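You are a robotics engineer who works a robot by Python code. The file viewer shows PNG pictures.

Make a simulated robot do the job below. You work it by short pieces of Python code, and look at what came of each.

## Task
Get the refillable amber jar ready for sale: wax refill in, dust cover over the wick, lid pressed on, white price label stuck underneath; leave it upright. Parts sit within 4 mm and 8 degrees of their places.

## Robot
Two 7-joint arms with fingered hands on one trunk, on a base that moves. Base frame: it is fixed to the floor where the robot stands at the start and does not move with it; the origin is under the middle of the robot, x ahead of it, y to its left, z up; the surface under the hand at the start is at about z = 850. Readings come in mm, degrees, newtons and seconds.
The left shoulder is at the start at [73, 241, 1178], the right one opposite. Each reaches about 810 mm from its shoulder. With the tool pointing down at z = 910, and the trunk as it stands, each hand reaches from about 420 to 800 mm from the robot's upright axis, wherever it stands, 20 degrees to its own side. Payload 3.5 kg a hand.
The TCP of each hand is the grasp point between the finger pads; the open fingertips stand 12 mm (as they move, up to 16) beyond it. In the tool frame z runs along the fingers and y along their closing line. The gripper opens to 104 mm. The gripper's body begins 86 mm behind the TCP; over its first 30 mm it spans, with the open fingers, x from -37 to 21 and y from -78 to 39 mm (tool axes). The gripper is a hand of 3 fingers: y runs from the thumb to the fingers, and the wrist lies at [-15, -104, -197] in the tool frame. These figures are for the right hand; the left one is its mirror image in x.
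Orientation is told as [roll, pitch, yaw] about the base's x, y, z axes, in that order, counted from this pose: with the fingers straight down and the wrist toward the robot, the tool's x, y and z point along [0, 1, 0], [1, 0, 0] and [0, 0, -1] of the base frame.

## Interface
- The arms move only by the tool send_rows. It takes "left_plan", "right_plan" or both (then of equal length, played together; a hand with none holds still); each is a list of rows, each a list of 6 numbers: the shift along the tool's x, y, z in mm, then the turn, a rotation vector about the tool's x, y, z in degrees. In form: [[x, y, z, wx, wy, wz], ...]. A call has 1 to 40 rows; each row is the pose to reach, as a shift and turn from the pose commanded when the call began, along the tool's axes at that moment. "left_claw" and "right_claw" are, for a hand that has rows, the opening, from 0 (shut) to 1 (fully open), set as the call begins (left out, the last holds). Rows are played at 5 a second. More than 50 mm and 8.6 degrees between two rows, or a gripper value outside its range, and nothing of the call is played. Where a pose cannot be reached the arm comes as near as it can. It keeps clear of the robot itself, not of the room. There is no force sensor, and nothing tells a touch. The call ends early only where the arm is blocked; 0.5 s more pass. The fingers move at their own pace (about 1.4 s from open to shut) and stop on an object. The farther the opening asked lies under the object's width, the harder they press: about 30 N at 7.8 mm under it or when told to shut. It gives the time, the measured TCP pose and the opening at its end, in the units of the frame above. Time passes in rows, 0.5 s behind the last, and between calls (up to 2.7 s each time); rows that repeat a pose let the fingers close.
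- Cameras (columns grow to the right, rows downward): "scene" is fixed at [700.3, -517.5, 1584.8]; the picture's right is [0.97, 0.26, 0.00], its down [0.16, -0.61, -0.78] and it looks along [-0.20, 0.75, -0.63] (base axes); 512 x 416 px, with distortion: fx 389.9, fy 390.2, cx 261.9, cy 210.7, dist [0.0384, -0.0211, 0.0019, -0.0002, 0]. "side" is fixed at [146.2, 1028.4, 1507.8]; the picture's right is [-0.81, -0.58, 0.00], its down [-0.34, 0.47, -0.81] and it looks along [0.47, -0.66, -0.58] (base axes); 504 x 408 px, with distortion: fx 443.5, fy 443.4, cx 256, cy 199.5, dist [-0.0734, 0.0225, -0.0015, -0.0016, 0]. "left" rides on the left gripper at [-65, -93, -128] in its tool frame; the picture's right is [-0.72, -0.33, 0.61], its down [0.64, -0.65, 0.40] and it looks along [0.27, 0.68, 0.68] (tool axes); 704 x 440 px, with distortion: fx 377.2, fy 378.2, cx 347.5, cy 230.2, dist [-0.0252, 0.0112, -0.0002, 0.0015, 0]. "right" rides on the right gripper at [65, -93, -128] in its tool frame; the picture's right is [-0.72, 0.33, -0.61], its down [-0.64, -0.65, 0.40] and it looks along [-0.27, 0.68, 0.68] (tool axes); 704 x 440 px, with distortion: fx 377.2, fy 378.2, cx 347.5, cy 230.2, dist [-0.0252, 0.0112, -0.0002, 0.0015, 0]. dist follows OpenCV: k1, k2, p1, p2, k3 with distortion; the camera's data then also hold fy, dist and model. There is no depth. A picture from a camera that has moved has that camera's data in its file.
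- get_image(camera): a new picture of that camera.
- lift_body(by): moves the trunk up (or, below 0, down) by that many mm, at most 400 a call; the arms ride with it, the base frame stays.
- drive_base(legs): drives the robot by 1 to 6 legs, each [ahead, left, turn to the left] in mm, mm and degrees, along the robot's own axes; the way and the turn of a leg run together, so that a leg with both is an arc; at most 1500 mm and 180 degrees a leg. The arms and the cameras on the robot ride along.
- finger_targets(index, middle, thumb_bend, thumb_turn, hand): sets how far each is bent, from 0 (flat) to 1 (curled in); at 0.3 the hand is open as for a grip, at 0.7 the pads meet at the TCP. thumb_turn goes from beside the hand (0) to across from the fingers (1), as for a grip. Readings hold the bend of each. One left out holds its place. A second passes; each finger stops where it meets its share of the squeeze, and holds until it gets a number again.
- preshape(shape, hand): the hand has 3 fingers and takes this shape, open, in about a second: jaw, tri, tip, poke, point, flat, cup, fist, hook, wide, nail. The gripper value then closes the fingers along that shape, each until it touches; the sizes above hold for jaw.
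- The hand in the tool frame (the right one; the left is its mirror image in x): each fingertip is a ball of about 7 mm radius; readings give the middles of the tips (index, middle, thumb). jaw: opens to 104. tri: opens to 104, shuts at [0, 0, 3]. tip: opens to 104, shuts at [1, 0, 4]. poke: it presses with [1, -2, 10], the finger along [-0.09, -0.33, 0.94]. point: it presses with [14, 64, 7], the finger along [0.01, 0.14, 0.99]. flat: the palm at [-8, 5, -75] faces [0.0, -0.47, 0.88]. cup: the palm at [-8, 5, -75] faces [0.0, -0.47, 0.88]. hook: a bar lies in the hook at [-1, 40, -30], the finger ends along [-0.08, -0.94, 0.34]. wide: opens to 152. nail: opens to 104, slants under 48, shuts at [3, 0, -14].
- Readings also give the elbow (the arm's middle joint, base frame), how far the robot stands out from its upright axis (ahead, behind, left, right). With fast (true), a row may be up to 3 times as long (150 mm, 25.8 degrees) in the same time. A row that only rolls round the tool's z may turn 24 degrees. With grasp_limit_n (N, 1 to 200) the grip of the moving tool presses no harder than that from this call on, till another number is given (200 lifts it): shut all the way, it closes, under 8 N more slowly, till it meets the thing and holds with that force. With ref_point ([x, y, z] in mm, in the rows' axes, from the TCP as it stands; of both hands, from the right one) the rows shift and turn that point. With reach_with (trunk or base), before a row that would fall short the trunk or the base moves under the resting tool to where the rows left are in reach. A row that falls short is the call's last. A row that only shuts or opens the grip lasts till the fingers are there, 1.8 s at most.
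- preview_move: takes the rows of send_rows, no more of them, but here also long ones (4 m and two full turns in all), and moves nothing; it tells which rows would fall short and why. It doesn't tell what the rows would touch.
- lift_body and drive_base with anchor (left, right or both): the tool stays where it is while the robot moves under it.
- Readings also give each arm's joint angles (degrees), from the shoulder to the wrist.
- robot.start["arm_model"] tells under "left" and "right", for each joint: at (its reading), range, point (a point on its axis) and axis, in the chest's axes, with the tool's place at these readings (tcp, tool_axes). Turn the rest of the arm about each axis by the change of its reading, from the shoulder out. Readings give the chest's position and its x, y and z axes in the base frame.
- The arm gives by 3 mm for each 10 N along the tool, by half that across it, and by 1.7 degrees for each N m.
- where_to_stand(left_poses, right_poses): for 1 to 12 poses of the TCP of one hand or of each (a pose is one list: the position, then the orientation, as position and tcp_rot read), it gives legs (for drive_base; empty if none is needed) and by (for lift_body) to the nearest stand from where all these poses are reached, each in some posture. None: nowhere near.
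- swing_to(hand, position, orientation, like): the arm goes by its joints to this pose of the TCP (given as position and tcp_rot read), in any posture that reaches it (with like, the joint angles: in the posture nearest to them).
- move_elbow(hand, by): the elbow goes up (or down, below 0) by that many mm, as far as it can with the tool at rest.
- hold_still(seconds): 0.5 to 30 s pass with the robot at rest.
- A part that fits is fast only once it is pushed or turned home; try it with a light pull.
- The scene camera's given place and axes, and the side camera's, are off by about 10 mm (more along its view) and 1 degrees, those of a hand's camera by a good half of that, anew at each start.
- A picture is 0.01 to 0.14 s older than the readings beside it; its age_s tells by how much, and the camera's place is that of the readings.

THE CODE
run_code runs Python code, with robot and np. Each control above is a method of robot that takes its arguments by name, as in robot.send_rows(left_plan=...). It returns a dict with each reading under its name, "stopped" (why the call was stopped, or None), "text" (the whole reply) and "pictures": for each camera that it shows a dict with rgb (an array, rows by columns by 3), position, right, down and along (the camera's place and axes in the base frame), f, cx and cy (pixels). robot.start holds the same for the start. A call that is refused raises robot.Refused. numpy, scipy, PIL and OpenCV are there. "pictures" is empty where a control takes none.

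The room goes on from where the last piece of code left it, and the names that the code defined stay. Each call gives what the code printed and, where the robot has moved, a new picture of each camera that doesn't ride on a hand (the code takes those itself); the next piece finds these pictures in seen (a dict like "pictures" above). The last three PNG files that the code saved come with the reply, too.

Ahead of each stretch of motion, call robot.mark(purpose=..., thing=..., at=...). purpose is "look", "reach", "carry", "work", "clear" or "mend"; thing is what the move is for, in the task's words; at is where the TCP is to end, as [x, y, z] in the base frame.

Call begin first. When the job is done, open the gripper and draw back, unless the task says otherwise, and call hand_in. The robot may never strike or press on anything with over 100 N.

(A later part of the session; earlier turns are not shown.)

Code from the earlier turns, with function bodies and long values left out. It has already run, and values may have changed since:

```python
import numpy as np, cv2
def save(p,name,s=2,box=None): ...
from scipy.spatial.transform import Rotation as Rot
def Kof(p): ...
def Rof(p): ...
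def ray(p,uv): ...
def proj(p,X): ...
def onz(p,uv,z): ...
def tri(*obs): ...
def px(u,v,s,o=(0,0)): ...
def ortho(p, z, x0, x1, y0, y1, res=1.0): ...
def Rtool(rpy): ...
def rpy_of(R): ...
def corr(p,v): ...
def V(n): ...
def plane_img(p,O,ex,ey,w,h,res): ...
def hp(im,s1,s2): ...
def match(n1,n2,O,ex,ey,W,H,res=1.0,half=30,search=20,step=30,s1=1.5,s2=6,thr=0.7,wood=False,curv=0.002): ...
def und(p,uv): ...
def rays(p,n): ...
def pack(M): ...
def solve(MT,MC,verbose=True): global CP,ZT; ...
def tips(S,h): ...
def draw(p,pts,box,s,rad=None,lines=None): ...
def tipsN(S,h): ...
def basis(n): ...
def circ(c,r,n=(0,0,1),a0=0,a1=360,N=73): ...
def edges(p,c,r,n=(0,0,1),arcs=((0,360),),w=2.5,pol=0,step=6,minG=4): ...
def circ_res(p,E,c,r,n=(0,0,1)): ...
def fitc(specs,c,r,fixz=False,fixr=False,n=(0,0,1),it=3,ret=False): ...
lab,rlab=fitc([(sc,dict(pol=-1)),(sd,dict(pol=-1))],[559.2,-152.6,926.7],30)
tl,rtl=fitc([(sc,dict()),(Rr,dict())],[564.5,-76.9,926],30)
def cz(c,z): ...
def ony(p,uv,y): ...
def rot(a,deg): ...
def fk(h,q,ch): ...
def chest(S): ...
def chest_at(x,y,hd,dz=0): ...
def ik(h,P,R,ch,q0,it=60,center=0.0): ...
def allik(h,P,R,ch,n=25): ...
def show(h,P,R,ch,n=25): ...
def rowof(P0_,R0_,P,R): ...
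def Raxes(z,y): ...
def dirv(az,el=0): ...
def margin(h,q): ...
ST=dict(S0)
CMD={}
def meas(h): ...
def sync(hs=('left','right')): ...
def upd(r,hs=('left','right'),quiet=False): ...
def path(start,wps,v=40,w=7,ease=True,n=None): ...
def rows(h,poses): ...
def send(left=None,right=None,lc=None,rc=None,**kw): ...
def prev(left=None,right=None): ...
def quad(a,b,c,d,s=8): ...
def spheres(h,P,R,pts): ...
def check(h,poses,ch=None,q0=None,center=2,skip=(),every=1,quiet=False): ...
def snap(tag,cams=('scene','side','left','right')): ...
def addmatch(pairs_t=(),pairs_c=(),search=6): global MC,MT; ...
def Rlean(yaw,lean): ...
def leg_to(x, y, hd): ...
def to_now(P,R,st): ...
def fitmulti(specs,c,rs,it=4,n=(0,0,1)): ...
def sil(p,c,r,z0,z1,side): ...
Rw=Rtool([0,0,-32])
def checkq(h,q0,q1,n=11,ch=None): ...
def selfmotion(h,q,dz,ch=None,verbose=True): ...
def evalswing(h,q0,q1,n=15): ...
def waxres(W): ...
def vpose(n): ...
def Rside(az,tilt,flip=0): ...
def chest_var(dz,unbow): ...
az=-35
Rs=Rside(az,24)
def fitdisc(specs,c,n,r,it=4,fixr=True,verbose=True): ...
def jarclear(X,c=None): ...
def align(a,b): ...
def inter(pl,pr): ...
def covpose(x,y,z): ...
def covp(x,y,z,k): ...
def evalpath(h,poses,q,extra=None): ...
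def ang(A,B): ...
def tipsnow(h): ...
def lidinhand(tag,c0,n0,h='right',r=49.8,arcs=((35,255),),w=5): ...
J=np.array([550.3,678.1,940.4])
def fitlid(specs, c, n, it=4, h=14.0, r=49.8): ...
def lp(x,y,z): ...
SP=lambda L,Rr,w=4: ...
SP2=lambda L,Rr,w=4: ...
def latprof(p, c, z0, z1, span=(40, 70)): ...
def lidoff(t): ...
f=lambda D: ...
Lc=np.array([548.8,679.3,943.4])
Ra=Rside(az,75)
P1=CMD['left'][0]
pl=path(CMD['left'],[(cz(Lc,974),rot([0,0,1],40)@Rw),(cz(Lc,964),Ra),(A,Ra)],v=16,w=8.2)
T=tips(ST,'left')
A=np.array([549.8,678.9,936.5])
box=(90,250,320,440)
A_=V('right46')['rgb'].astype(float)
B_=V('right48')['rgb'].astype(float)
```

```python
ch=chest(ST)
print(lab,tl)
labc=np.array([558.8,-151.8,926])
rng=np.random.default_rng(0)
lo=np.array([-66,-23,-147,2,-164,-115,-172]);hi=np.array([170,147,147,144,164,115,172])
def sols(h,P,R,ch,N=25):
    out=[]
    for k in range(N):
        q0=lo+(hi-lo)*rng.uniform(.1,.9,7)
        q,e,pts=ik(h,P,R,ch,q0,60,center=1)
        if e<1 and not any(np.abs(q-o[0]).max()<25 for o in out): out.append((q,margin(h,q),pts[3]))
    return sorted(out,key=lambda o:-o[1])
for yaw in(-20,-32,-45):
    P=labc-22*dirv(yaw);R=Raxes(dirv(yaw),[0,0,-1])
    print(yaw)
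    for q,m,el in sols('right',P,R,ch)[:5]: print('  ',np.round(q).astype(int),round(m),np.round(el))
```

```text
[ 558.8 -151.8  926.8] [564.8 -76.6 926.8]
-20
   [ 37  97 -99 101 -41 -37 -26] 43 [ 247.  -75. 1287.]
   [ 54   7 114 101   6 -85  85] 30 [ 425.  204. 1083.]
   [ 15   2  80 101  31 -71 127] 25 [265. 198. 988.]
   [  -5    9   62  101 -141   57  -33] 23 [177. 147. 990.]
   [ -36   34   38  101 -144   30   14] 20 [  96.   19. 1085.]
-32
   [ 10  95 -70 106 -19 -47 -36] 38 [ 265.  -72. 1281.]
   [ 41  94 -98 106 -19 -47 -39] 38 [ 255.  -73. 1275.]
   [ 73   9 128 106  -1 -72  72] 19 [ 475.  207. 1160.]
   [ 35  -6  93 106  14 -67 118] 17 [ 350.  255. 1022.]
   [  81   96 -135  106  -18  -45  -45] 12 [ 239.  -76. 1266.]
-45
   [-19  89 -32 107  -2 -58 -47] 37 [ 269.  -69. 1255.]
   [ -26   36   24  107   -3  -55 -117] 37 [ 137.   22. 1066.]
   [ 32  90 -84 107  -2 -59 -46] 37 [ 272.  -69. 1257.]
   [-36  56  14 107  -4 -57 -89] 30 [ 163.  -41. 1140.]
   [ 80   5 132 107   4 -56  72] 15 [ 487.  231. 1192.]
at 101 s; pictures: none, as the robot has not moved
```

```python
def track(h,poses,q0,ch=ch):
    q=np.array(q0,float);mm=1e9;ee=0
    for P,R in poses:
        q,e,pts=ik(h,P,R,ch,q,12,center=2);mm=min(mm,margin(h,q));ee=max(ee,e)
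    return q,mm,ee,pts
qL=ST['left_joint angles'];qR=ST['right_joint angles']
for a in(-45,-35,-25,-15):
  for t in(16,20,24):
    R=Rside(a,t);g=cz(J,890)+6.5*dirv(a)-7.5*R[:,1]
    p=path(CMD['left'],[(g-40*R[:,2],R),(g,R)],v=25,w=7.5)
    q,mm,ee,pts=track('left',p,qL)
    print(a,t,np.round(q).astype(int),round(mm),round(ee,1),np.round(pts[3]),np.round(pts[5]))
print()
for yaw in(-15,-25,-35):
    P=labc-22*dirv(yaw);R=Raxes(dirv(yaw),[0,0,-1])
    p=path(CMD['right'],[(np.array([450,200,1030.]),Raxes(dirv(35,-15),dirv(-50,-45))),(np.array([455,0,985.]),Raxes(dirv(yaw+15,-5),dirv(yaw-75,-80))),(P-55*R[:,2],R),(P,R)],v=45,w=8)
    print(len(p));q=check('right',p,every=2)
```

```text
-45 16 [ -1  27 -31  98 -59 -14 162] 1 6.7 [  85.  820. 1007.] [339. 731. 930.]
-45 20 [  7  36 -45 101 -52 -26 164] 1 4.0 [ 111.  863. 1029.] [341. 729. 943.]
-45 24 [ 18  43 -60 104 -45 -36 166] 1 2.4 [ 142.  893. 1054.] [344. 726. 956.]
-35 16 [  1  27 -39 100 -63 -32 169] 1 11.1 [  93.  817. 1005.] [333. 694. 930.]
-35 20 [ 10  35 -53 103 -53 -43 168] 1 5.5 [ 123.  855. 1025.] [335. 692. 943.]
-35 24 [ 20  40 -65 105 -45 -52 168] 1 3.2 [ 155.  880. 1046.] [339. 690. 956.]
-25 16 [  4  25 -46  99 -64 -48 171] 1 12.6 [ 108.  806. 1000.] [333. 656. 930.]
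-25 20 [ 13  31 -58 102 -54 -58 169] 1 5.2 [ 139.  839. 1017.] [336. 654. 943.]
-25 24 [ 21  34 -68 104 -45 -65 168] 1 2.8 [ 167.  859. 1033.] [340. 653. 956.]
-15 16 [  6  20 -49  97 -65 -60 171] 1 10.6 [121. 781. 992.] [341. 618. 930.]
-15 20 [ 15  25 -61  99 -54 -70 170] 1 5.3 [ 153.  812. 1006.] [344. 618. 943.]
-15 24 [ 21  28 -68 101 -46 -77 169] 1 1.0 [ 177.  829. 1019.] [348. 617. 956.]

24
0 [ 489.  441. 1012.] e0 [ -20   15   -9  132 -134   31 -148] m12 elb [ 120.  134. 1004.] (101, 'fing', 'card')
2 [ 479.  407. 1020.] e0 [ -30    5   -3  141 -147   36 -134] m3 elb [  62.  173. 1017.] (107, 'fing', 'card')
4 [ 469.  367. 1025.] e45 [ -38   -3    1  143 -155   40 -123] m1 elb [  19.  207. 1039.] (114, 'fing', 'card')
6 [ 460.  322. 1028.] e100 [ -45   -9    6  143 -159   43 -110] m1 elb [ -14.  229. 1067.] (120, 'fing', 'card')
8 [ 453.  272. 1030.] e145 [ -51  -13   12  143 -159   46  -96] m1 elb [ -34.  240. 1089.] (125, 'fing', 'card')
10 [ 450.  217. 1030.] e168 [ -51  -13   23  143 -155   53  -80] m1 elb [ -38.  238. 1093.] (127, 'fing', 'card')
12 [ 450.  162. 1027.] e146 [ -47   -9   35  143 -149   61  -63] m1 elb [ -21.  215. 1074.] (125, 'fing', 'card')
14 [ 451.  112. 1017.] e90 [ -42   -5   43  143 -143   64  -49] m1 elb [  -2.  193. 1057.] (110, 'fing', 'table')
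16 [ 453.   59. 1003.] e21 [ -38   -3   50  143 -137   64  -39] m1 elb [  15.  180. 1045.] (91, 'fing', 'table')
18 [456. -15. 980.] e0 [ -34    1   56  133 -131   61  -32] m11 elb [  35.  164. 1035.] (66, 'fing', 'table')
20 [468. -94. 941.] e0 [ -28    6   59  115 -127   53  -32] m29 elb [  67.  143. 1022.] (25, 'fing', 'table')
22 [ 522. -144.  926.] e0 [ -19   16   56  100 -128   50  -30] m36 elb [ 124.  103. 1015.] (10, 'fing', 'table')
23 [ 538. -146.  926.] e0 [ -17   17   55   98 -130   50  -29] m34 elb [ 135.   97. 1015.] (10, 'fing', 'table')
25
0 [ 489.  441. 1012.] e0 [ -20   15   -9  132 -133   31 -148] m12 elb [ 120.  132. 1005.] (101, 'fing', 'card')
2 [ 479.  404. 1019.] e0 [ -29    6   -3  141 -145   36 -134] m3 elb [  65.  166. 1017.] (106, 'fing', 'card')
4 [ 469.  364. 1025.] e40 [ -37   -1    2  143 -152   40 -122] m1 elb [  23.  196. 1037.] (112, 'fing', 'card')
6 [ 460.  319. 1028.] e94 [ -44   -7    8  143 -155   43 -110] m1 elb [ -10.  217. 1063.] (118, 'fing', 'card')
8 [ 454.  270. 1030.] e138 [ -50  -11   14  143 -156   47  -96] m1 elb [ -31.  230. 1085.] (124, 'fing', 'card')
10 [ 450.  218. 1030.] e164 [ -51  -13   23  143 -154   53  -81] m1 elb [ -37.  235. 1092.] (127, 'fing', 'card')
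12 [ 450.  167. 1028.] e160 [ -47  -11   32  143 -152   61  -65] m1 elb [ -25.  227. 1077.] (126, 'fing', 'card')
14 [ 451.  124. 1021.] e126 [ -42  -10   39  143 -151   65  -50] m1 elb [  -7.  218. 1060.] (116, 'fing', 'table')
16 [ 452.   81. 1010.] e80 [ -38   -8   44  143 -150   66  -37] m1 elb [  12.  212. 1044.] (100, 'fing', 'table')
18 [454.  29. 994.] e15 [ -33   -6   49  143 -148   65  -26] m1 elb [  33.  204. 1030.] (81, 'fing', 'table')
20 [461. -46. 962.] e0 [ -27   -3   55  131 -145   58  -20] m13 elb [  60.  190. 1015.] (47, 'fing', 'table')
22 [ 489. -120.  926.] e0 [ -19    4   57  112 -144   50  -18] m20 elb [ 107.  160. 1001.] (11, 'fing', 'table')
24 [ 539. -143.  926.] e0 [ -12   12   54  103 -147   50  -15] m17 elb [151. 130. 998.] (10, 'fing', 'table')
26
0 [ 489.  440. 1012.] e0 [ -20   16   -9  132 -133   31 -148] m12 elb [ 121.  131. 1005.] (100, 'fing', 'card')
2 [ 479.  402. 1019.] e0 [ -29    7   -2  140 -143   36 -134] m4 elb [  66.  161. 1017.] (105, 'fing', 'card')
4 [ 470.  361. 1025.] e38 [ -37    0    3  143 -150   40 -122] m1 elb [  25.  189. 1037.] (111, 'fing', 'card')
6 [ 461.  316. 1028.] e91 [ -44   -6    9  143 -153   43 -110] m1 elb [  -9.  211. 1062.] (117, 'fing', 'card')
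8 [ 454.  268. 1030.] e135 [ -50  -10   15  143 -154   47  -96] m1 elb [ -30.  227. 1084.] (123, 'fing', 'card')
10 [ 450.  218. 1030.] e163 [ -51  -13   23  143 -154   53  -81] m1 elb [ -37.  235. 1092.] (127, 'fing', 'card')
12 [ 450.  170. 1029.] e165 [ -48  -12   31  143 -154   61  -65] m1 elb [ -26.  232. 1079.] (127, 'fing', 'card')
14 [ 451.  131. 1023.] e147 [ -43  -13   36  143 -156   65  -51] m1 elb [ -10.  235. 1063.] (118, 'fing', 'table')
16 [ 451.   95. 1014.] e116 [ -38  -12   38  143 -159   67  -37] m1 elb [   9.  236. 1047.] (106, 'fing', 'table')
18 [ 453.   55. 1002.] e71 [ -32  -11   42  143 -162   67  -23] m1 elb [  32.  234. 1030.] (91, 'fing', 'table')
20 [455.  -2. 984.] e0 [ -27   -9   47  143 -162   65  -12] m1 elb [  59.  224. 1014.] (70, 'fing', 'table')
22 [476. -72. 940.] e2 [ -18   -6   52  125 -163   54   -6] m1 elb [102. 216. 995.] (25, 'fing', 'table')
24 [ 527. -132.  926.] e4 [  -8    4   53  109 -163   52   -4] m1 elb [161. 170. 987.] (10, 'fing', 'table')
25 [ 541. -139.  926.] e6 [  -6    6   53  106 -163   52   -4] m1 elb [174. 162. 987.] (10, 'fing', 'table')
at 101 s; pictures: none, as the robot has not moved
```

```python
Rp=lambda yaw,t: Raxes(dirv(yaw,-t),[0,0,-1])   # thumb on top, fingers beneath
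print('right at meeting places')
for C in ([520,400,1090],[520,480,1080],[520,560,1080],[560,480,1080],[560,560,1080],[540,640,1080]):
    for yaw in (0,25,50,75):
        R=Rp(yaw,35);P=np.array(C,float)-12*dirv(yaw)+[0,0,29]
        s=[o for o in sols('right',P,R,ch,10) if o[2][2]<1330]
        print(C,yaw,[(np.round(q).astype(int).tolist(),round(m),np.round(el).astype(int).tolist()) for q,m,el in s[:3]])
```

```text
right at meeting places
[520, 400, 1090] 0 [([103, 31, -91, 133, -98, 95, 113], 11, [489, 148, 1325])]
[520, 400, 1090] 25 [([97, 42, -84, 139, -101, 91, 83], 5, [471, 93, 1299]), ([83, 39, -69, 139, 76, -103, -100], 5, [474, 104, 1242])]
[520, 400, 1090] 50 [([84, 51, -70, 139, -99, 90, 47], 5, [445, 50, 1255]), ([89, 52, -76, 139, 82, -87, -133], 5, [444, 47, 1270])]
[520, 400, 1090] 75 [([59, 46, -40, 132, -97, 104, 9], 11, [428, 60, 1171])]
[520, 480, 1080] 0 [([91, 14, -82, 119, -106, 105, 113], 10, [501, 234, 1270]), ([90, 14, -81, 119, 73, -107, -68], 8, [501, 235, 1263])]
[520, 480, 1080] 25 [([82, 22, -73, 128, -110, 105, 84], 10, [495, 190, 1230])]
[520, 480, 1080] 50 [([75, 30, -64, 130, 71, -102, -128], 13, [481, 147, 1203]), ([71, 28, -61, 130, -110, 105, 51], 10, [477, 153, 1188])]
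[520, 480, 1080] 75 [([97, 42, -88, 126, -92, 75, 21], 18, [472, 95, 1296]), ([64, 31, -51, 126, -106, 105, 16], 10, [463, 134, 1164])]
[520, 560, 1080] 0 [([86, -1, -78, 102, -113, 109, 108], 6, [486, 314, 1247])]
[520, 560, 1080] 25 [([101, 9, -91, 113, 78, -87, -90], 28, [497, 260, 1317]), ([82, 7, -74, 113, -115, 107, 83], 8, [492, 271, 1225])]
[520, 560, 1080] 50 [([85, 17, -76, 117, -108, 94, 57], 21, [499, 218, 1243]), ([74, 14, -66, 117, 65, -105, -127], 10, [488, 233, 1192])]
[520, 560, 1080] 75 [([75, 20, -64, 115, 73, -98, -158], 14, [488, 197, 1198])]
[560, 480, 1080] 0 [([92, 16, -83, 113, -107, 102, 104], 13, [501, 223, 1273]), ([89, 16, -80, 113, 71, -105, -77], 10, [501, 225, 1259])]
[560, 480, 1080] 25 [([91, 26, -82, 121, -107, 94, 79], 21, [497, 172, 1271])]
[560, 480, 1080] 50 [([90, 35, -81, 122, 78, -85, -132], 22, [485, 125, 1270]), ([81, 33, -71, 122, -106, 94, 45], 21, [483, 133, 1232])]
[560, 480, 1080] 75 [([63, 29, -47, 117, -108, 106, 8], 9, [463, 144, 1158])]
[560, 560, 1080] 0 [([93, 2, -84, 96, -109, 101, 103], 14, [492, 301, 1277]), ([87, 1, -78, 96, 66, -107, -80], 8, [489, 305, 1250])]
[560, 560, 1080] 25 [([97, 11, -88, 106, 75, -89, -99], 26, [500, 250, 1296]), ([87, 10, -78, 106, -112, 99, 78], 16, [498, 256, 1250])]
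[560, 560, 1080] 50 [([70, 12, -59, 110, 60, -107, -138], 8, [481, 236, 1175])]
[560, 560, 1080] 75 [([88, 25, -78, 107, -98, 83, 17], 32, [497, 179, 1258]), ([71, 18, -57, 107, 69, -102, -168], 4, [483, 208, 1179])]
[540, 640, 1080] 0 [([101, -14, -92, 78, -100, 91, 102], 9, [458, 377, 1316]), ([81, -17, -71, 78, 52, -111, -86], 4, [447, 388, 1226])]
[540, 640, 1080] 25 [([97, -4, -88, 91, -105, 89, 81], 19, [482, 331, 1297]), ([90, -5, -81, 91, 68, -96, -101], 18, [480, 334, 1265])]
[540, 640, 1080] 50 [([66, -5, -57, 98, -133, 112, 39], 3, [455, 326, 1157])]
[540, 640, 1080] 75 [([90, 10, -81, 96, -99, 82, 22], 33, [499, 257, 1267]), ([68, 0, -55, 96, -123, 107, 12], 8, [467, 296, 1163])]
at 101 s; pictures: none, as the robot has not moved
```

```python
for C in ([520,400,1090],[520,480,1080],[520,560,1080],[560,480,1080],[560,560,1080],[560,480,1040],[560,560,1040]):
    for a in (-20,-45,-70):
        R=Rside(a,24,180);P=np.array(C,float)-[0,0,40]
        s=[o for o in sols('left',P,R,ch,10) if o[2][2]<1400]
        print(C,a,[(np.round(q).astype(int).tolist(),round(m),np.round(el).astype(int).tolist()) for q,m,el in s[:3]])
```

```text
[520, 400, 1090] -20 [([43, 21, -90, 97, -120, -31, 54], 44, [274, 810, 1056]), ([38, 21, -83, 97, 51, 27, -120], 44, [256, 806, 1041]), ([11, 9, -48, 97, -44, 25, -45], 32, [158, 731, 985])]
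[520, 400, 1090] -45 [([58, 20, -99, 83, 27, 47, -76], 43, [324, 816, 1106]), ([44, 20, -78, 83, -2, 44, -57], 43, [284, 807, 1061]), ([76, 13, -127, 83, -121, -61, 85], 20, [374, 792, 1172])]
[520, 400, 1090] -70 [([56, 8, -84, 54, -7, 80, -42], 31, [342, 753, 1098]), ([37, -3, -37, 54, -54, 91, -22], 20, [295, 697, 1044])]
[520, 480, 1080] -20 [([49, 33, -97, 101, 57, 40, -117], 43, [267, 869, 1090]), ([5, 13, -34, 101, -51, 37, -36], 36, [125, 755, 986]), ([71, 26, -126, 101, -100, -60, 53], 21, [335, 851, 1154])]
[520, 480, 1080] -45 [([38, 28, -68, 84, -11, 54, -48], 51, [247, 844, 1057]), ([61, 30, -103, 84, 26, 57, -74], 44, [307, 863, 1125]), ([24, 19, -43, 84, -39, 61, -30], 42, [209, 797, 1015])]
[520, 480, 1080] -70 [([65, 16, -103, 54, 11, 88, -51], 27, [350, 799, 1131]), ([47, 14, -63, 54, -24, 90, -33], 25, [310, 783, 1074])]
[520, 560, 1080] -20 [([52, 44, -98, 101, -132, -47, 75], 32, [241, 915, 1120]), ([76, 35, -132, 101, 72, 66, -118], 15, [314, 896, 1183]), ([-1, -18, 12, 101, -88, 85, -15], 5, [125, 610, 993])]
[520, 560, 1080] -45 [([47, 39, -80, 82, 4, 63, -56], 52, [249, 895, 1101]), ([27, 30, -44, 82, -28, 68, -34], 47, [204, 851, 1040]), ([15, 8, -10, 82, -61, 87, -14], 28, [183, 749, 994])]
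[520, 560, 1080] -70 [([59, 24, -89, 51, -1, 97, -44], 18, [323, 833, 1118]), ([45, 19, -53, 51, -29, 101, -29], 14, [296, 810, 1073])]
[560, 480, 1080] -20 [([44, 29, -84, 93, 41, 35, -101], 51, [262, 850, 1071]), ([20, 19, -48, 93, -24, 31, -53], 42, [187, 793, 1006]), ([3, -12, -9, 93, -82, 63, -22], 11, [141, 634, 988])]
[560, 480, 1080] -45 [([39, 21, -60, 73, -19, 60, -42], 44, [266, 813, 1051]), ([63, 24, -103, 73, 27, 61, -69], 44, [327, 839, 1128]), ([78, 17, -131, 73, 54, 72, -83], 16, [367, 817, 1181])]
[560, 480, 1080] -70 [([66, 4, -108, 29, 18, 101, -48], 14, [367, 738, 1130]), ([54, 2, -60, 29, -27, 102, -35], 13, [347, 730, 1099]), ([50, -2, -35, 29, -51, 107, -30], 8, [340, 714, 1088])]
[560, 560, 1080] -20 [([30, 36, -61, 93, 7, 38, -70], 51, [200, 874, 1055]), ([8, 13, -20, 93, -54, 51, -27], 36, [144, 762, 989]), ([13, 23, -33, 93, 144, -43, 141], 20, [157, 810, 1006])]
[560, 560, 1080] -45 [([29, 21, -35, 71, -38, 75, -28], 40, [232, 813, 1032])]
[560, 560, 1080] -70 [([66, 8, -111, 21, -159, -113, 134], 2, [362, 760, 1129]), ([56, 7, -53, 22, -32, 114, -35], 1, [350, 754, 1108])]
[560, 480, 1040] -20 [([31, 24, -69, 83, 13, 37, -83], 47, [226, 818, 1031]), ([5, -4, -17, 83, -68, 57, -33], 19, [147, 674, 983]), ([4, -12, -7, 83, 101, -66, 150], 11, [146, 635, 988])]
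[560, 480, 1040] -45 [([40, 18, -67, 62, -13, 66, -50], 41, [275, 800, 1052]), ([25, 4, -27, 62, -55, 78, -30], 27, [237, 730, 1010])]
[560, 480, 1040] -70 []
[560, 560, 1040] -20 [([32, 34, -69, 84, 14, 45, -77], 57, [213, 866, 1054]), ([10, 14, -25, 84, -46, 54, -38], 37, [151, 768, 991])]
[560, 560, 1040] -45 [([52, 28, -87, 60, 9, 75, -59], 40, [290, 851, 1095]), ([27, 12, -25, 60, -49, 85, -30], 30, [236, 774, 1019]), ([71, 22, -129, 60, 45, 84, -76], 18, [343, 838, 1152])]
[560, 560, 1040] -70 []
at 101 s; pictures: none, as the robot has not moved
```

```python
WO=np.array([-15,-104,-197.])
wr=lambda P,R:P+R@WO
fromw=lambda W,R:(np.array(W,float)-R@WO,R)
def slerp(R0,R1,t): return R0@Rot.from_rotvec(t*Rot.from_matrix(R0.T@R1).as_rotvec()).as_matrix()
R0=CMD['right'][1];print(wr(*CMD['right']))
for yaw in(-20,-30):
    Rg=Rp(yaw,0);Pg=labc-22*dirv(yaw);Pre=Pg-50*Rg[:,2]
    print('yaw',yaw,'rot',Rot.from_matrix(R0.T@Rg).magnitude()*57.3,wr(Pre,Rg))
    w=[fromw([345,170,1075],slerp(R0,Rg,.35)),fromw([335,60,1070],slerp(R0,Rg,.72)),(Pre+[0,0,3],Rg)]
    print([np.round(k[0]) for k in w])
    po=path(CMD['right'],w,v=45,w=8);print(len(po));q=check('right',po,every=2)
    prev(right=po)
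    yp=45;Rm=Rp(yp,35);Pm=np.array([550,540,1075.])-12*dirv(yp)+[0,0,60]
    w=[(Pg+[-25,10,40],Rp(yaw,5)),fromw([440,40,1220],Rp(yaw+20,25)),fromw([480,230,1310],Rp(30,35)),(Pm,Rm)]
    print([np.round(k[0]) for k in w])
    pi=path((Pg,Rg),w,v=45,w=8);print(len(pi));q=check('right',[(Pg,Rg)]*2+pi,q0=q,every=2)
    full=po[1::2]+[(Pre,Rg),(Pg,Rg)]+pi
    print(len(full));prev(right=full[:40])
```

```text
[ 378.5  261.  1045.4]
yaw -20 rot 151.80294879962764 [ 311.2  -45.7 1030. ]
[array([ 542.,  274., 1097.]), array([ 556.,   33., 1049.]), array([ 491., -127.,  929.])]
21
0 [ 497.  439. 1021.] e0 [ -18   18   -9  131 -128   28 -149] m13 elb [ 133.  120. 1005.] (98, 'fing', 'card')
2 [ 514.  394. 1057.] e0 [ -22   17   -2  134 -126   24 -138] m10 elb [ 113.  119. 1011.] (91, 'fing', 'card')
4 [ 529.  343. 1084.] e0 [ -26   13    7  137 -124   23 -126] m7 elb [  92.  131. 1014.] (83, 'fing', 'card')
6 [ 540.  285. 1096.] e0 [ -28    7   15  139 -123   24 -114] m5 elb [  74.  153. 1016.] (72, 'fing', 'card')
8 [ 547.  222. 1093.] e0 [ -29    2   24  138 -123   26 -102] m6 elb [  64.  175. 1016.] (58, 'fing', 'card')
10 [ 551.  156. 1082.] e0 [ -27   -2   33  136 -125   30  -89] m8 elb [  68.  193. 1011.] (42, 'fing', 'card')
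12 [ 555.   90. 1066.] e0 [ -22   -4   41  133 -128   36  -74] m11 elb [  84.  203. 1003.] (27, 'fing', 'card')
14 [ 555.   24. 1045.] e0 [ -17   -3   49  129 -133   44  -59] m15 elb [108. 200. 994.] (54, 'fing', 'card')
16 [ 540.  -38. 1010.] e0 [ -15   -1   55  123 -136   49  -46] m21 elb [120. 189. 992.] (42, 'fing', 'disp')
18 [512. -94. 962.] e0 [ -15    2   60  115 -136   53  -36] m25 elb [122. 173. 994.] (43, 'fing', 'table')
20 [ 491. -127.  929.] e0 [ -16    5   62  109 -136   55  -30] m28 elb [121. 157. 997.] (13, 'fing', 'table')
every row is in reach
right fingertips at the last pose, as now bent (base frame): [[486.0, -133.0, 863.0], [493.0, -118.0, 863.0], [487.0, -128.0, 996.0]]
[array([ 513., -134.,  966.]), array([ 575.,   25., 1042.]), array([ 576.,  268., 1112.]), array([ 542.,  532., 1135.])]
19
0 [ 538. -144.  926.] e0 [ -10   11   58  101 -140   54  -28] m24 elb [159. 132. 997.] (10, 'fing', 'table')
2 [ 524. -141.  945.] e0 [ -13   12   59  107 -140   59  -22] m24 elb [ 144.  123. 1002.] (29, 'fing', 'table')
4 [ 532.  -91. 1001.] e0 [ -16   21   55  120 -140   80   -8] m24 elb [ 144.   79. 1022.] (60, 'fing', 'disp')
6 [ 566.  -17. 1028.] e0 [ -13   34   44  125 -136   93    4] m19 elb [ 182.   30. 1050.] (69, 'fing', 'disp')
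8 [ 575.   62. 1056.] e0 [  -8   48   32  130 -126  102   17] m13 elb [ 225.   -9. 1090.] (48, 'fing', 'card')
10 [ 575.  143. 1083.] e0 [   4   63   14  133 -113  100   29] m11 elb [ 277.  -37. 1150.] (73, 'fing', 'card')
12 [ 576.  226. 1105.] e0 [  37   65  -19  134 -106  101   35] m10 elb [ 344.  -22. 1182.] (94, 'fing', 'card')
14 [ 574.  311. 1118.] e0 [  57   51  -38  132 -107  108   41] m7 elb [ 412.   36. 1178.] (112, 'fing', 'card')
16 [ 566.  395. 1127.] e0 [  70   39  -52  127 -107  108   48] m7 elb [ 460.   98. 1195.] (135, 'fing', 'card')
18 [ 552.  479. 1134.] e0 [  79   27  -63  120 -107  104   53] m11 elb [ 490.  165. 1223.] (156, 'upper', 'card')
20 [ 542.  532. 1135.] e0 [  86   19  -71  115 -106   98   56] m17 elb [ 499.  207. 1249.] (169, 'upper', 'card')
31
every row is in reach
right fingertips at the last pose, as now bent (base frame): [[518.0, 498.0, 1082.0], [507.0, 512.0, 1081.0], [568.0, 556.0, 1191.0]]
yaw -30 rot 157.7083673990061 [ 333.3   -4.3 1030. ]
[array([ 546.,  262., 1108.]), array([ 551.,    4., 1058.]), array([ 496., -116.,  929.])]
21
0 [ 498.  438. 1022.] e0 [ -18   18   -9  131 -128   28 -149] m13 elb [ 133.  120. 1005.] (98, 'fing', 'card')
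2 [ 518.  390. 1062.] e0 [ -22   17   -1  134 -125   23 -138] m10 elb [ 114.  118. 1012.] (91, 'fing', 'card')
4 [ 535.  336. 1093.] e0 [ -25   13    7  137 -123   20 -127] m7 elb [  94.  132. 1013.] (82, 'fing', 'card')
6 [ 545.  274. 1108.] e0 [ -27    6   16  138 -123   21 -116] m6 elb [  75.  160. 1013.] (73, 'fing', 'card')
8 [ 548.  205. 1105.] e0 [ -28   -1   26  138 -124   24 -103] m6 elb [  64.  189. 1013.] (61, 'fing', 'card')
10 [ 549.  130. 1093.] e0 [ -25   -5   36  136 -125   28  -89] m8 elb [  72.  211. 1008.] (47, 'fing', 'card')
12 [ 551.   59. 1076.] e0 [ -19   -8   45  133 -131   35  -74] m11 elb [ 97. 224. 997.] (46, 'fing', 'card')
14 [ 551.   -4. 1054.] e0 [ -12   -7   53  129 -138   43  -58] m15 elb [131. 228. 987.] (70, 'fing', 'disp')
16 [ 538.  -55. 1016.] e0 [  -7   -7   59  124 -145   50  -45] m16 elb [152. 227. 983.] (46, 'fing', 'disp')
18 [513. -95. 964.] e0 [  -5   -6   63  119 -150   55  -33] m14 elb [164. 223. 981.] (45, 'fing', 'table')
20 [ 496. -116.  929.] e0 [  -4   -4   65  114 -153   57  -25] m11 elb [166. 214. 981.] (13, 'fing', 'table')
every row is in reach
right fingertips at the last pose, as now bent (base frame): [[490.0, -121.0, 863.0], [501.0, -107.0, 863.0], [493.0, -117.0, 996.0]]
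[array([ 515., -131.,  966.]), array([ 570.,    2., 1042.]), array([ 576.,  268., 1112.]), array([ 542.,  532., 1135.])]
19
0 [ 540. -141.  926.] e0 [   1    3   62  105 -156   56  -23] m8 elb [200. 183. 982.] (10, 'fing', 'table')
2 [ 525. -138.  944.] e0 [  -2    4   61  111 -157   62  -18] m7 elb [186. 174. 984.] (29, 'fing', 'table')
4 [ 534.  -90. 1003.] e0 [  -5   14   55  123 -155   88   -7] m9 elb [189. 124. 997.] (59, 'fing', 'disp')
6 [ 567.  -18. 1035.] e0 [  -1   28   43  126 -148  106    4] m9 elb [ 224.   68. 1024.] (73, 'fing', 'card')
8 [ 572.   62. 1064.] e0 [   2   42   30  131 -132  113   19] m2 elb [ 253.   19. 1066.] (55, 'fing', 'card')
10 [ 574.  144. 1087.] e0 [  11   56   13  133 -116  110   29] m5 elb [ 292.  -15. 1122.] (76, 'fing', 'card')
12 [ 575.  227. 1105.] e0 [  35   60  -15  134 -108  106   34] m9 elb [ 349.  -10. 1162.] (95, 'fing', 'card')
14 [ 574.  311. 1117.] e0 [  55   50  -35  132 -108  109   40] m6 elb [ 411.   41. 1169.] (112, 'fing', 'card')
16 [ 566.  395. 1127.] e0 [  68   38  -50  128 -108  108   47] m7 elb [ 459.  101. 1189.] (135, 'fing', 'card')
18 [ 552.  479. 1134.] e0 [  78   26  -62  121 -108  104   52] m11 elb [ 489.  166. 1217.] (155, 'upper', 'card')
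20 [ 542.  532. 1135.] e0 [  85   19  -70  115 -107   99   56] m16 elb [ 499.  208. 1245.] (167, 'upper', 'card')
31
every row is in reach
right fingertips at the last pose, as now bent (base frame): [[518.0, 498.0, 1082.0], [507.0, 512.0, 1081.0], [568.0, 556.0, 1191.0]]
at 101 s; pictures: scene, side
```

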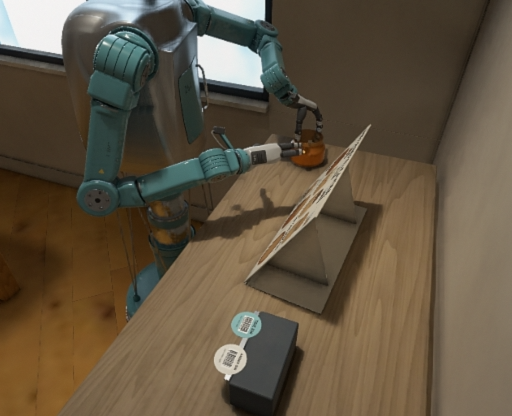

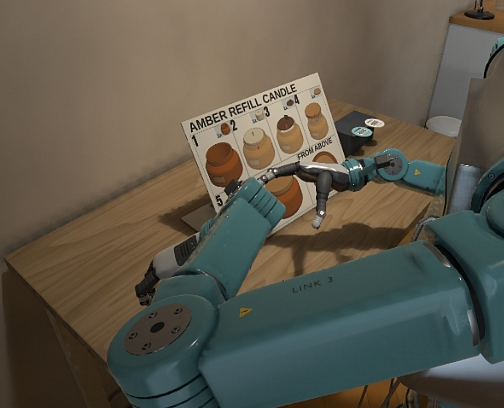

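```python
c48,n48=fitlid([(V('right48'),0,dict(arcs=((-10,150),),w=4,step=4)),(V('right48'),14,dict(arcs=((170,330),),w=4,step=4)),(V('left48'),0,dict(arcs=((-110,70),),w=4,step=4))],Lc,[0,0,1])
print(lidoff('48'))
ps=V('scene48');
box=(195,295,315,416)
save(draw(ps,None,box,7,lines=[circ(lab,29),circ(tl,29)]),'a.png',1)
J2=np.array([549.8,678.0,940.4])
G=cz(J2,890)+6.0*dirv(az)-7.5*Rs[:,1]
Rm_=Rside(az,50)
pl=path(CMD['left'],[(cz(J2,950)-8*dirv(az),Rside(az,69)),(G-44*Rm_[:,2]+5*Rs[:,1],Rm_),(G-30*Rs[:,2]+2*Rs[:,1],Rs),(G,Rs)],v=12,w=5)
print(len(pl));check('left',pl,every=3)
yaw=-15;Rg=Rp(yaw,0);Pg=labc-22*dirv(yaw);Pre=Pg-55*Rg[:,2]
w=[fromw([335,170,1070],slerp(R0,Rg,.35)),fromw([318,55,1060],slerp(R0,Rg,.72)),(Pre+[0,0,2],Rg)]
po=path(CMD['right'],w,v=45,w=8.3);print(len(po));q=check('right',po,every=2)
N=max(len(pl),len(po));prev(left=pl+[pl[-1]]*(N-len(pl)),right=po+[po[-1]]*(N-len(po)))
inter(pl,po)
```

```text
top [549.46, 679.76, 941.3] tilt [0.15, -0.26] bottom [549.42, 679.82, 927.3] [40, 35, 44] med 0.59
([(np.float64(62.7), np.float64(29.6)), (np.float64(59.3), np.float64(15.1))], [(np.float64(54.1), np.float64(18.8)), (np.float64(46.5), np.float64(18.9))])
15
0 [547. 681. 950.] e0 [ 70  36 -93 116  26 -95 133] m20 elb [ 314.  891. 1174.] (11, 'fing', 'jar')
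3 [534. 687. 938.] e0 [ 59  44 -90 123   8 -86 140] m21 elb [ 263.  918. 1145.] (-5, 'fing', 'jar')
6 [530. 689. 919.] e0 [ 44  48 -84 121 -13 -73 150] m22 elb [ 212.  926. 1114.] (-11, 'fing', 'jar')
9 [529. 688. 910.] e0 [ 29  48 -76 116 -33 -61 163] m9 elb [ 168.  919. 1085.] (-13, 'fing', 'jar')
12 [540. 677. 895.] e0 [ 20  42 -66 108 -45 -53 169] m3 elb [ 148.  891. 1054.] (-10, 'fing', 'jar')
14 [550. 668. 890.] e0 [ 17  38 -61 105 -46 -50 165] m7 elb [ 145.  874. 1040.] (-11, 'palm', 'jar')
20
0 [ 496.  438. 1021.] e0 [ -18   18   -9  131 -128   28 -149] m13 elb [ 132.  121. 1006.] (98, 'fing', 'card')
2 [ 509.  393. 1054.] e0 [ -24   17   -2  135 -126   24 -137] m9 elb [ 107.  119. 1013.] (93, 'fing', 'card')
4 [ 521.  340. 1077.] e0 [ -28   13    7  138 -123   22 -126] m6 elb [  81.  129. 1020.] (86, 'fing', 'card')
6 [ 529.  280. 1086.] e0 [ -31    8   16  139 -121   23 -114] m5 elb [  60.  147. 1025.] (75, 'fing', 'card')
8 [ 534.  215. 1080.] e0 [ -33    4   25  138 -120   25 -102] m6 elb [  47.  164. 1027.] (61, 'fing', 'card')
10 [ 537.  147. 1066.] e0 [ -31    0   33  135 -120   29  -88] m9 elb [  49.  179. 1023.] (45, 'fing', 'card')
12 [ 539.   78. 1046.] e0 [ -27   -1   42  131 -123   35  -72] m13 elb [  64.  186. 1014.] (34, 'fing', 'card')
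14 [ 536.    7. 1020.] e0 [ -23    0   50  126 -127   42  -57] m18 elb [  84.  178. 1006.] (55, 'fing', 'disp')
16 [516. -60. 981.] e0 [ -22    3   56  118 -127   48  -45] m26 elb [  92.  161. 1006.] (55, 'fing', 'disp')
18 [ 490. -121.  937.] e0 [ -21    8   60  108 -126   52  -36] m31 elb [  98.  136. 1010.] (20, 'fing', 'table')
19 [ 484. -132.  928.] e0 [ -22    9   61  106 -126   53  -34] m32 elb [  99.  129. 1013.] (12, 'fing', 'table')
every row is in reach
left fingertips at the last pose, as now bent (base frame): [[581.0, 701.0, 895.0], [578.0, 711.0, 880.0], [521.0, 623.0, 892.0]]
right fingertips at the last pose, as now bent (base frame): [[479.0, -138.0, 862.0], [486.0, -122.0, 862.0], [480.0, -133.0, 995.0]]
[(144, 'cam', 'fing'), (170, 'cam', 'fing'), (193, 'cam', 'fing'), (221, 'cam', 'fing'), (253, 'cam', 'fing'), (289, 'cam', 'fing'), (325, 'cam', 'fing'), (363, 'cam', 'fing'), (365, 'upper', 'upper'), (365, 'upper', 'upper'), (365, 'upper', 'upper'), (365, 'upper', 'upper'), (365, 'upper', 'upper'), (365, 'upper', 'upper'), (365, 'upper', 'upper')]
at 101 s; pictures: scene, side, a.png
```

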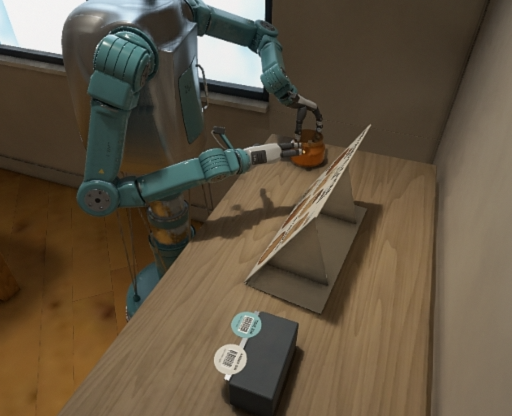

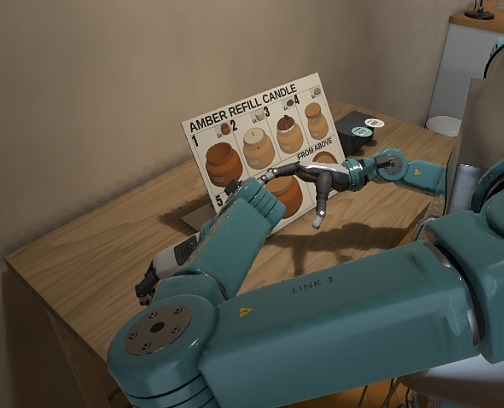

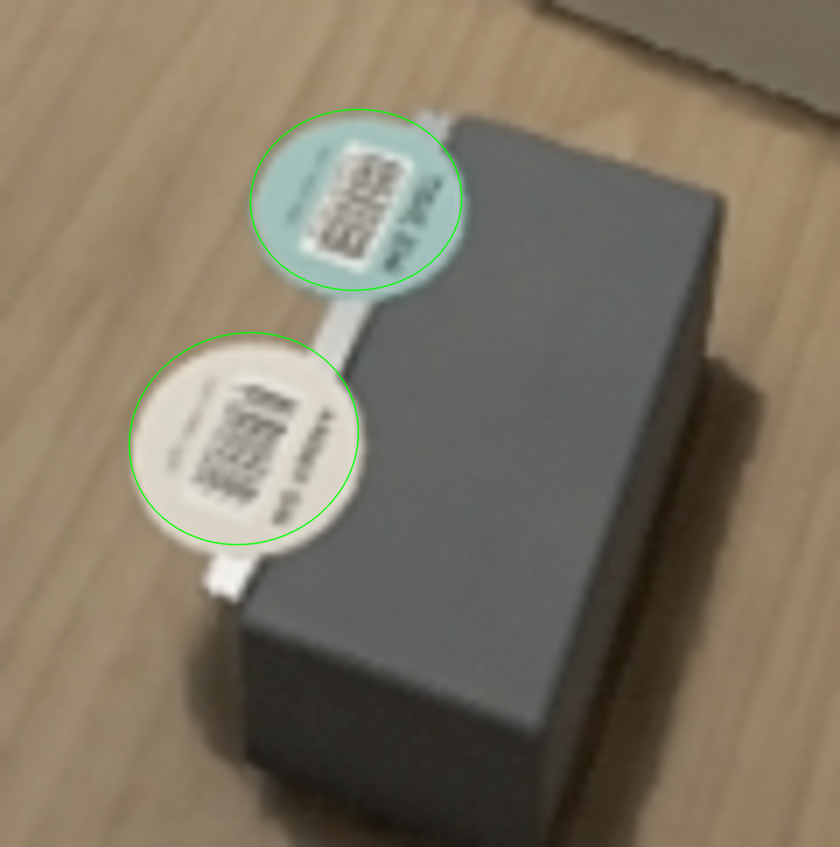

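```python
J2=np.array([549.3,678.6,940.4])
G=cz(J2,890)+6.0*dirv(az)-7.5*Rs[:,1]
robot.mark(purpose='reach',thing='white price label (right hand) and jar (left hand)',at=(Pre+[0,0,1]).tolist())
upd(robot.preshape(shape='tip',hand='right'),('right',))
w=[fromw([335,170,1075],slerp(R0,Rg,.35)),fromw([318,55,1068],slerp(R0,Rg,.72)),(Pre+[0,0,1],Rg)]
po=path(CMD['right'],w,v=45,w=8.3)
pl=path(CMD['left'],[(cz(J2,951)-8*dirv(az),Rside(az,69)),(G-44*Rm_[:,2]+5*Rs[:,1],Rm_),(G-30*Rs[:,2]+2*Rs[:,1],Rs),(G,Rs)],v=12,w=5,n=len(po))
send(left=pl,right=po,lc=0.93,rc=0.26)
snap(49)
print(tipsnow('left'),tipsnow('right'))
save(draw(V('right49'),tips(ST,'right'),(0,0,704,440),2,rad=7,lines=[circ(labc,29),circ(tl,29)]),'a.png',1)
save(draw(V('left49'),tips(ST,'left'),(0,0,704,440),2,rad=7,lines=[circ(cz(J2,943),49.8),circ(cz(J2,903),60),circ(cz(J2,868),60)]),'b.png',1)
```

```text
t 102.4 stopped None base [102.7, 448.0, 10.8] chest [134.1, 456.6, 1283.8]
  right [492.2, 448.6, 1009.1] [67.3, -14.2, 0.3] w 91.2 tips [[0.9, 58.8, 1.4], [-9.1, -3.9, -44.2], [0.1, -59.2, 1.9]] q [-17.4, 17.3, -10.4, 129.7, -128.4, 29.4, -153.6] elb [137.0, 126.7, 1003.4]
t 107.3 stopped None base [102.7, 448.0, 10.8] chest [134.2, 456.4, 1283.5]
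  left [548.0, 669.5, 891.7] [-65.9, 0.1, 55.2] w 141.1 tips [[-5.7, 77.1, -9.5], [10.7, 77.0, -7.6], [-0.3, -78.5, -9.9]] q [19.4, 39.9, -64.7, 106.3, -44.8, -52.1, 166.7] elb [151.3, 883.5, 1047.5]
  right [483.6, -132.2, 925.9] [150.3, 89.6, -44.7] w 25.2 tips [[0.1, 19.6, 4.0], [-7.9, -4.2, -46.5], [0.1, -22.4, 2.9]] q [-31.5, 15.3, 53.5, 105.6, -123.4, 41.9, -25.4] elb [68.1, 96.0, 1038.9]
  err left [-1.9  0.5  1.7] [35.7 57.  14.5]
  err right [-0.8 -0.3 -1.1] [ -5.5  13.3 -67.1]
[[ -6.8  76.1 -11.8]
 [  9.9  76.3  -9.9]
 [ -1.5 -80.1 -11.3]] [[  1.4  20.    3. ]
 [ -7.7  -4.  -48.1]
 [  1.6 -22.    2.1]]
at 107 s; pictures: scene, side, a.png, b.png
```

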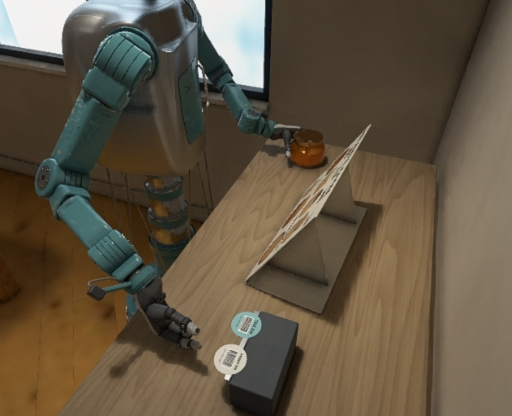

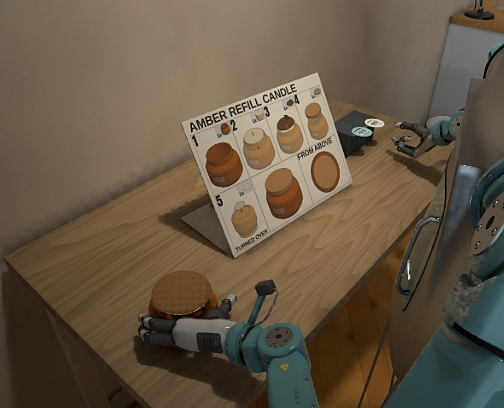

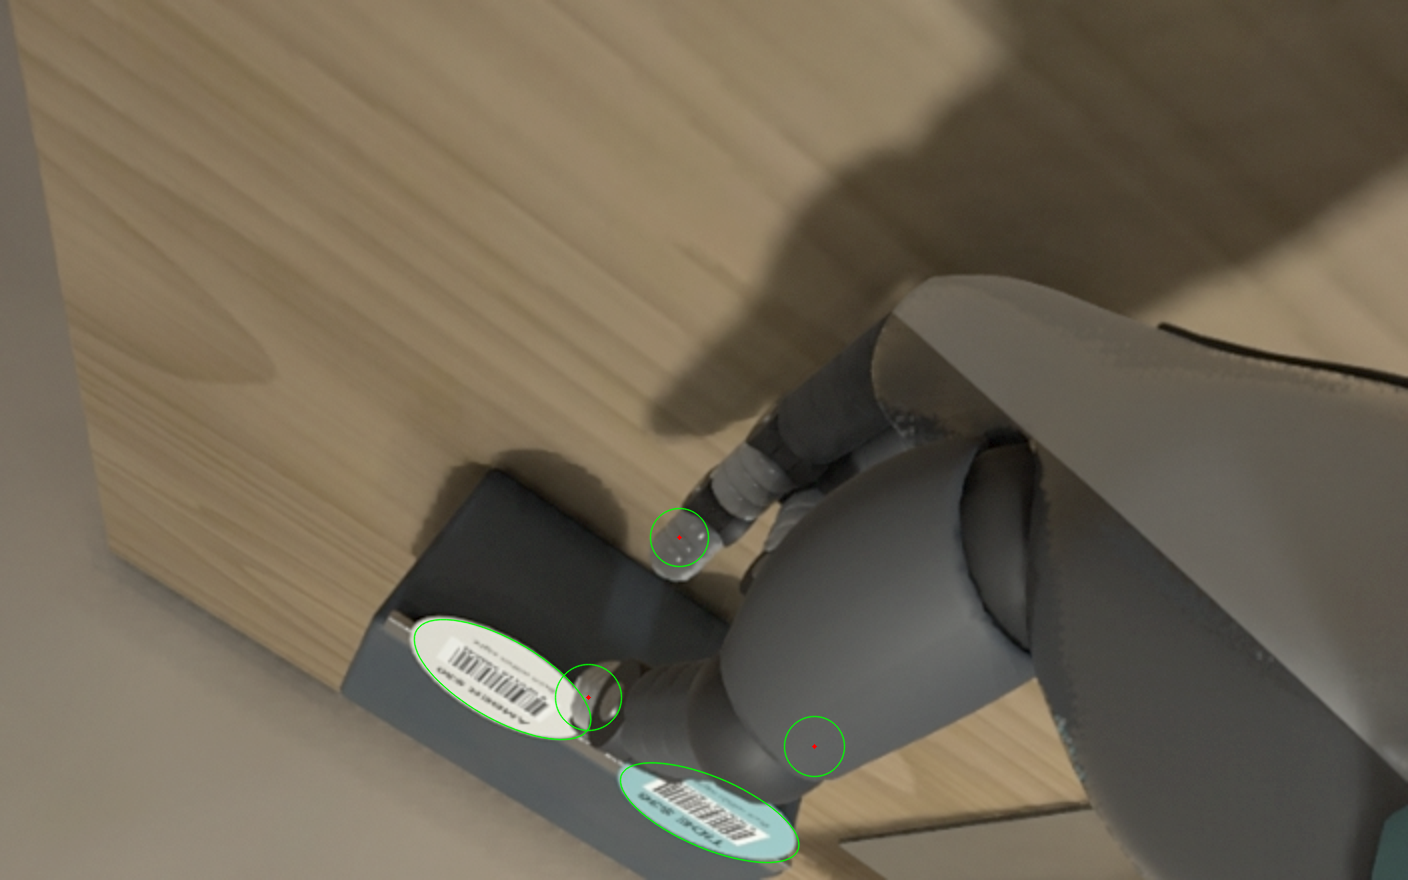

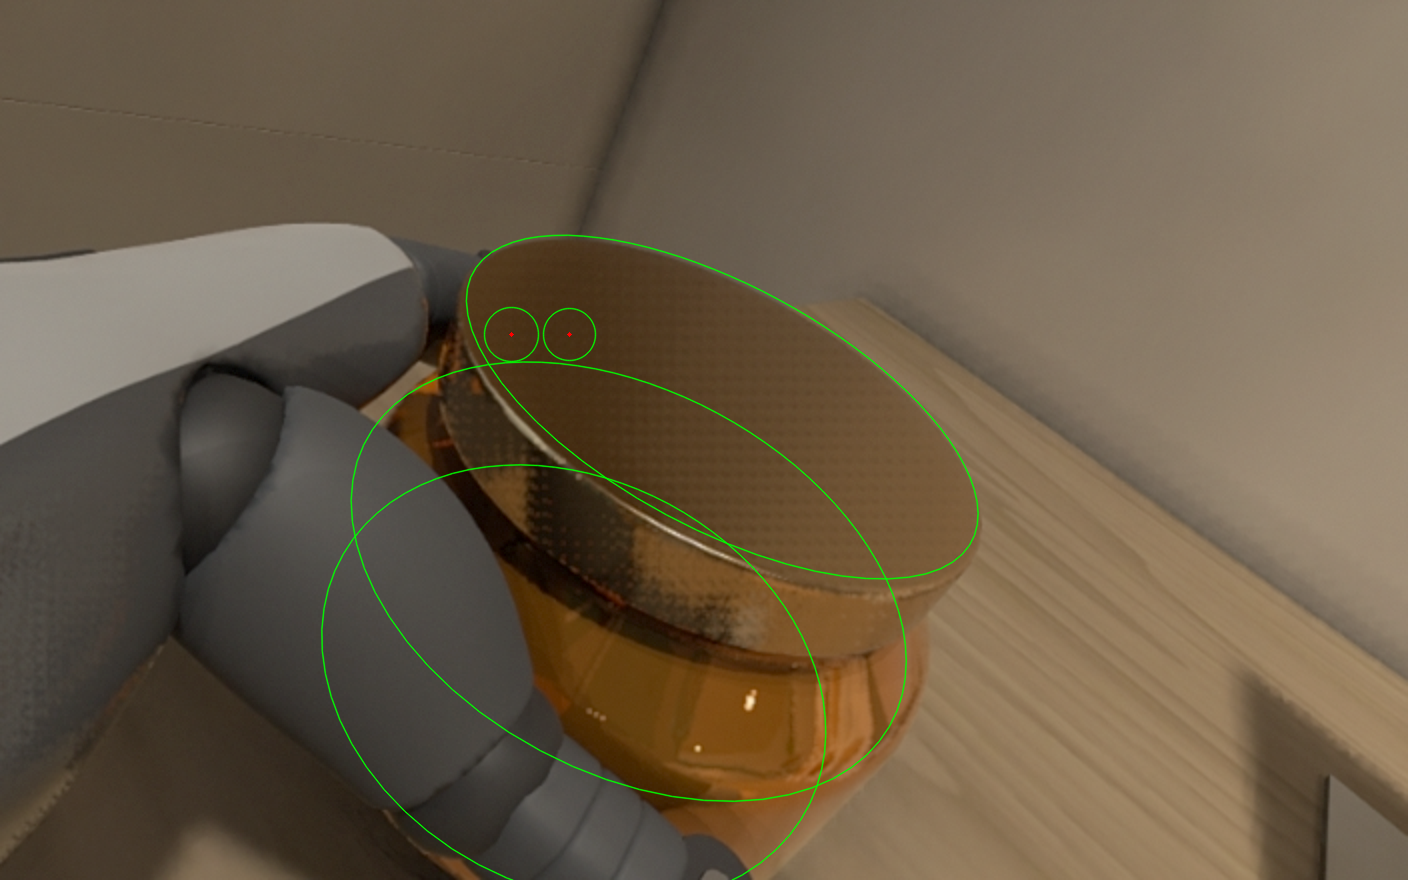

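```python
RW0=R0.copy();R0=np.array([[0,1,0],[1,0,0],[0,0,-1.]])
for h in('left','right'):
    P_,R_=meas(h);print(h,np.round(Rot.from_matrix(R_@CMD[h][1].T).as_rotvec(degrees=True),2))
pr=V('right49');ps=V('scene49')
cl,nl,rl=fitdisc([(pr,dict(arcs=((0,360),),w=3,step=5))],labc,[0,0,1],29)
cl2,nl2,rl2=fitdisc([(pr,dict(arcs=((0,360),),w=3,step=5)),(ps,dict(arcs=((0,360),),w=2.5,step=8)),(V('side49'),dict(arcs=((0,360),),w=2,step=15))],labc,[0,0,1],29,fixr=False)
save(draw(pr,tips(ST,'right'),(160,220,420,440),5,rad=7,lines=[circ(cl,29,nl)]),'a.png',1)
save(draw(pr,None,(160,220,420,440),5),'b.png',1)
pl_=V('left49')
c49,n49=fitlid([(pl_,0,dict(arcs=((0,360),),w=8,step=4))],cz(J2,943),[0,0,1])
save(draw(V('side49'),tips(ST,'left'),(115,250,295,390),6,rad=7,lines=[circ(c49,49.8,n49)]),'c.png',1)
```

```text
left [-0.   0.1  0.2]
right [-0.3 -0.3 -0. ]
c [556.4, -152.85, 927.16] n [-0.002, 0.0, 1.0] r 29.00 [70] med 0.11 sd [0.94, 0.1, 0.38, 0.14, 0.12, 0.0]
c [560.53, -153.2, 925.5] n [-0.009, -0.003, 1.0] r 29.15 [69, 43, 24] med 0.12 sd [0.13, 0.07, 0.06, 0.1, 0.11, 0.07]
top [546.44, 677.04, 942.93] tilt [-0.33, -0.11] bottom [546.52, 677.06, 928.93] [90] med 0.15
at 107 s; pictures: a.png, b.png, c.png
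```

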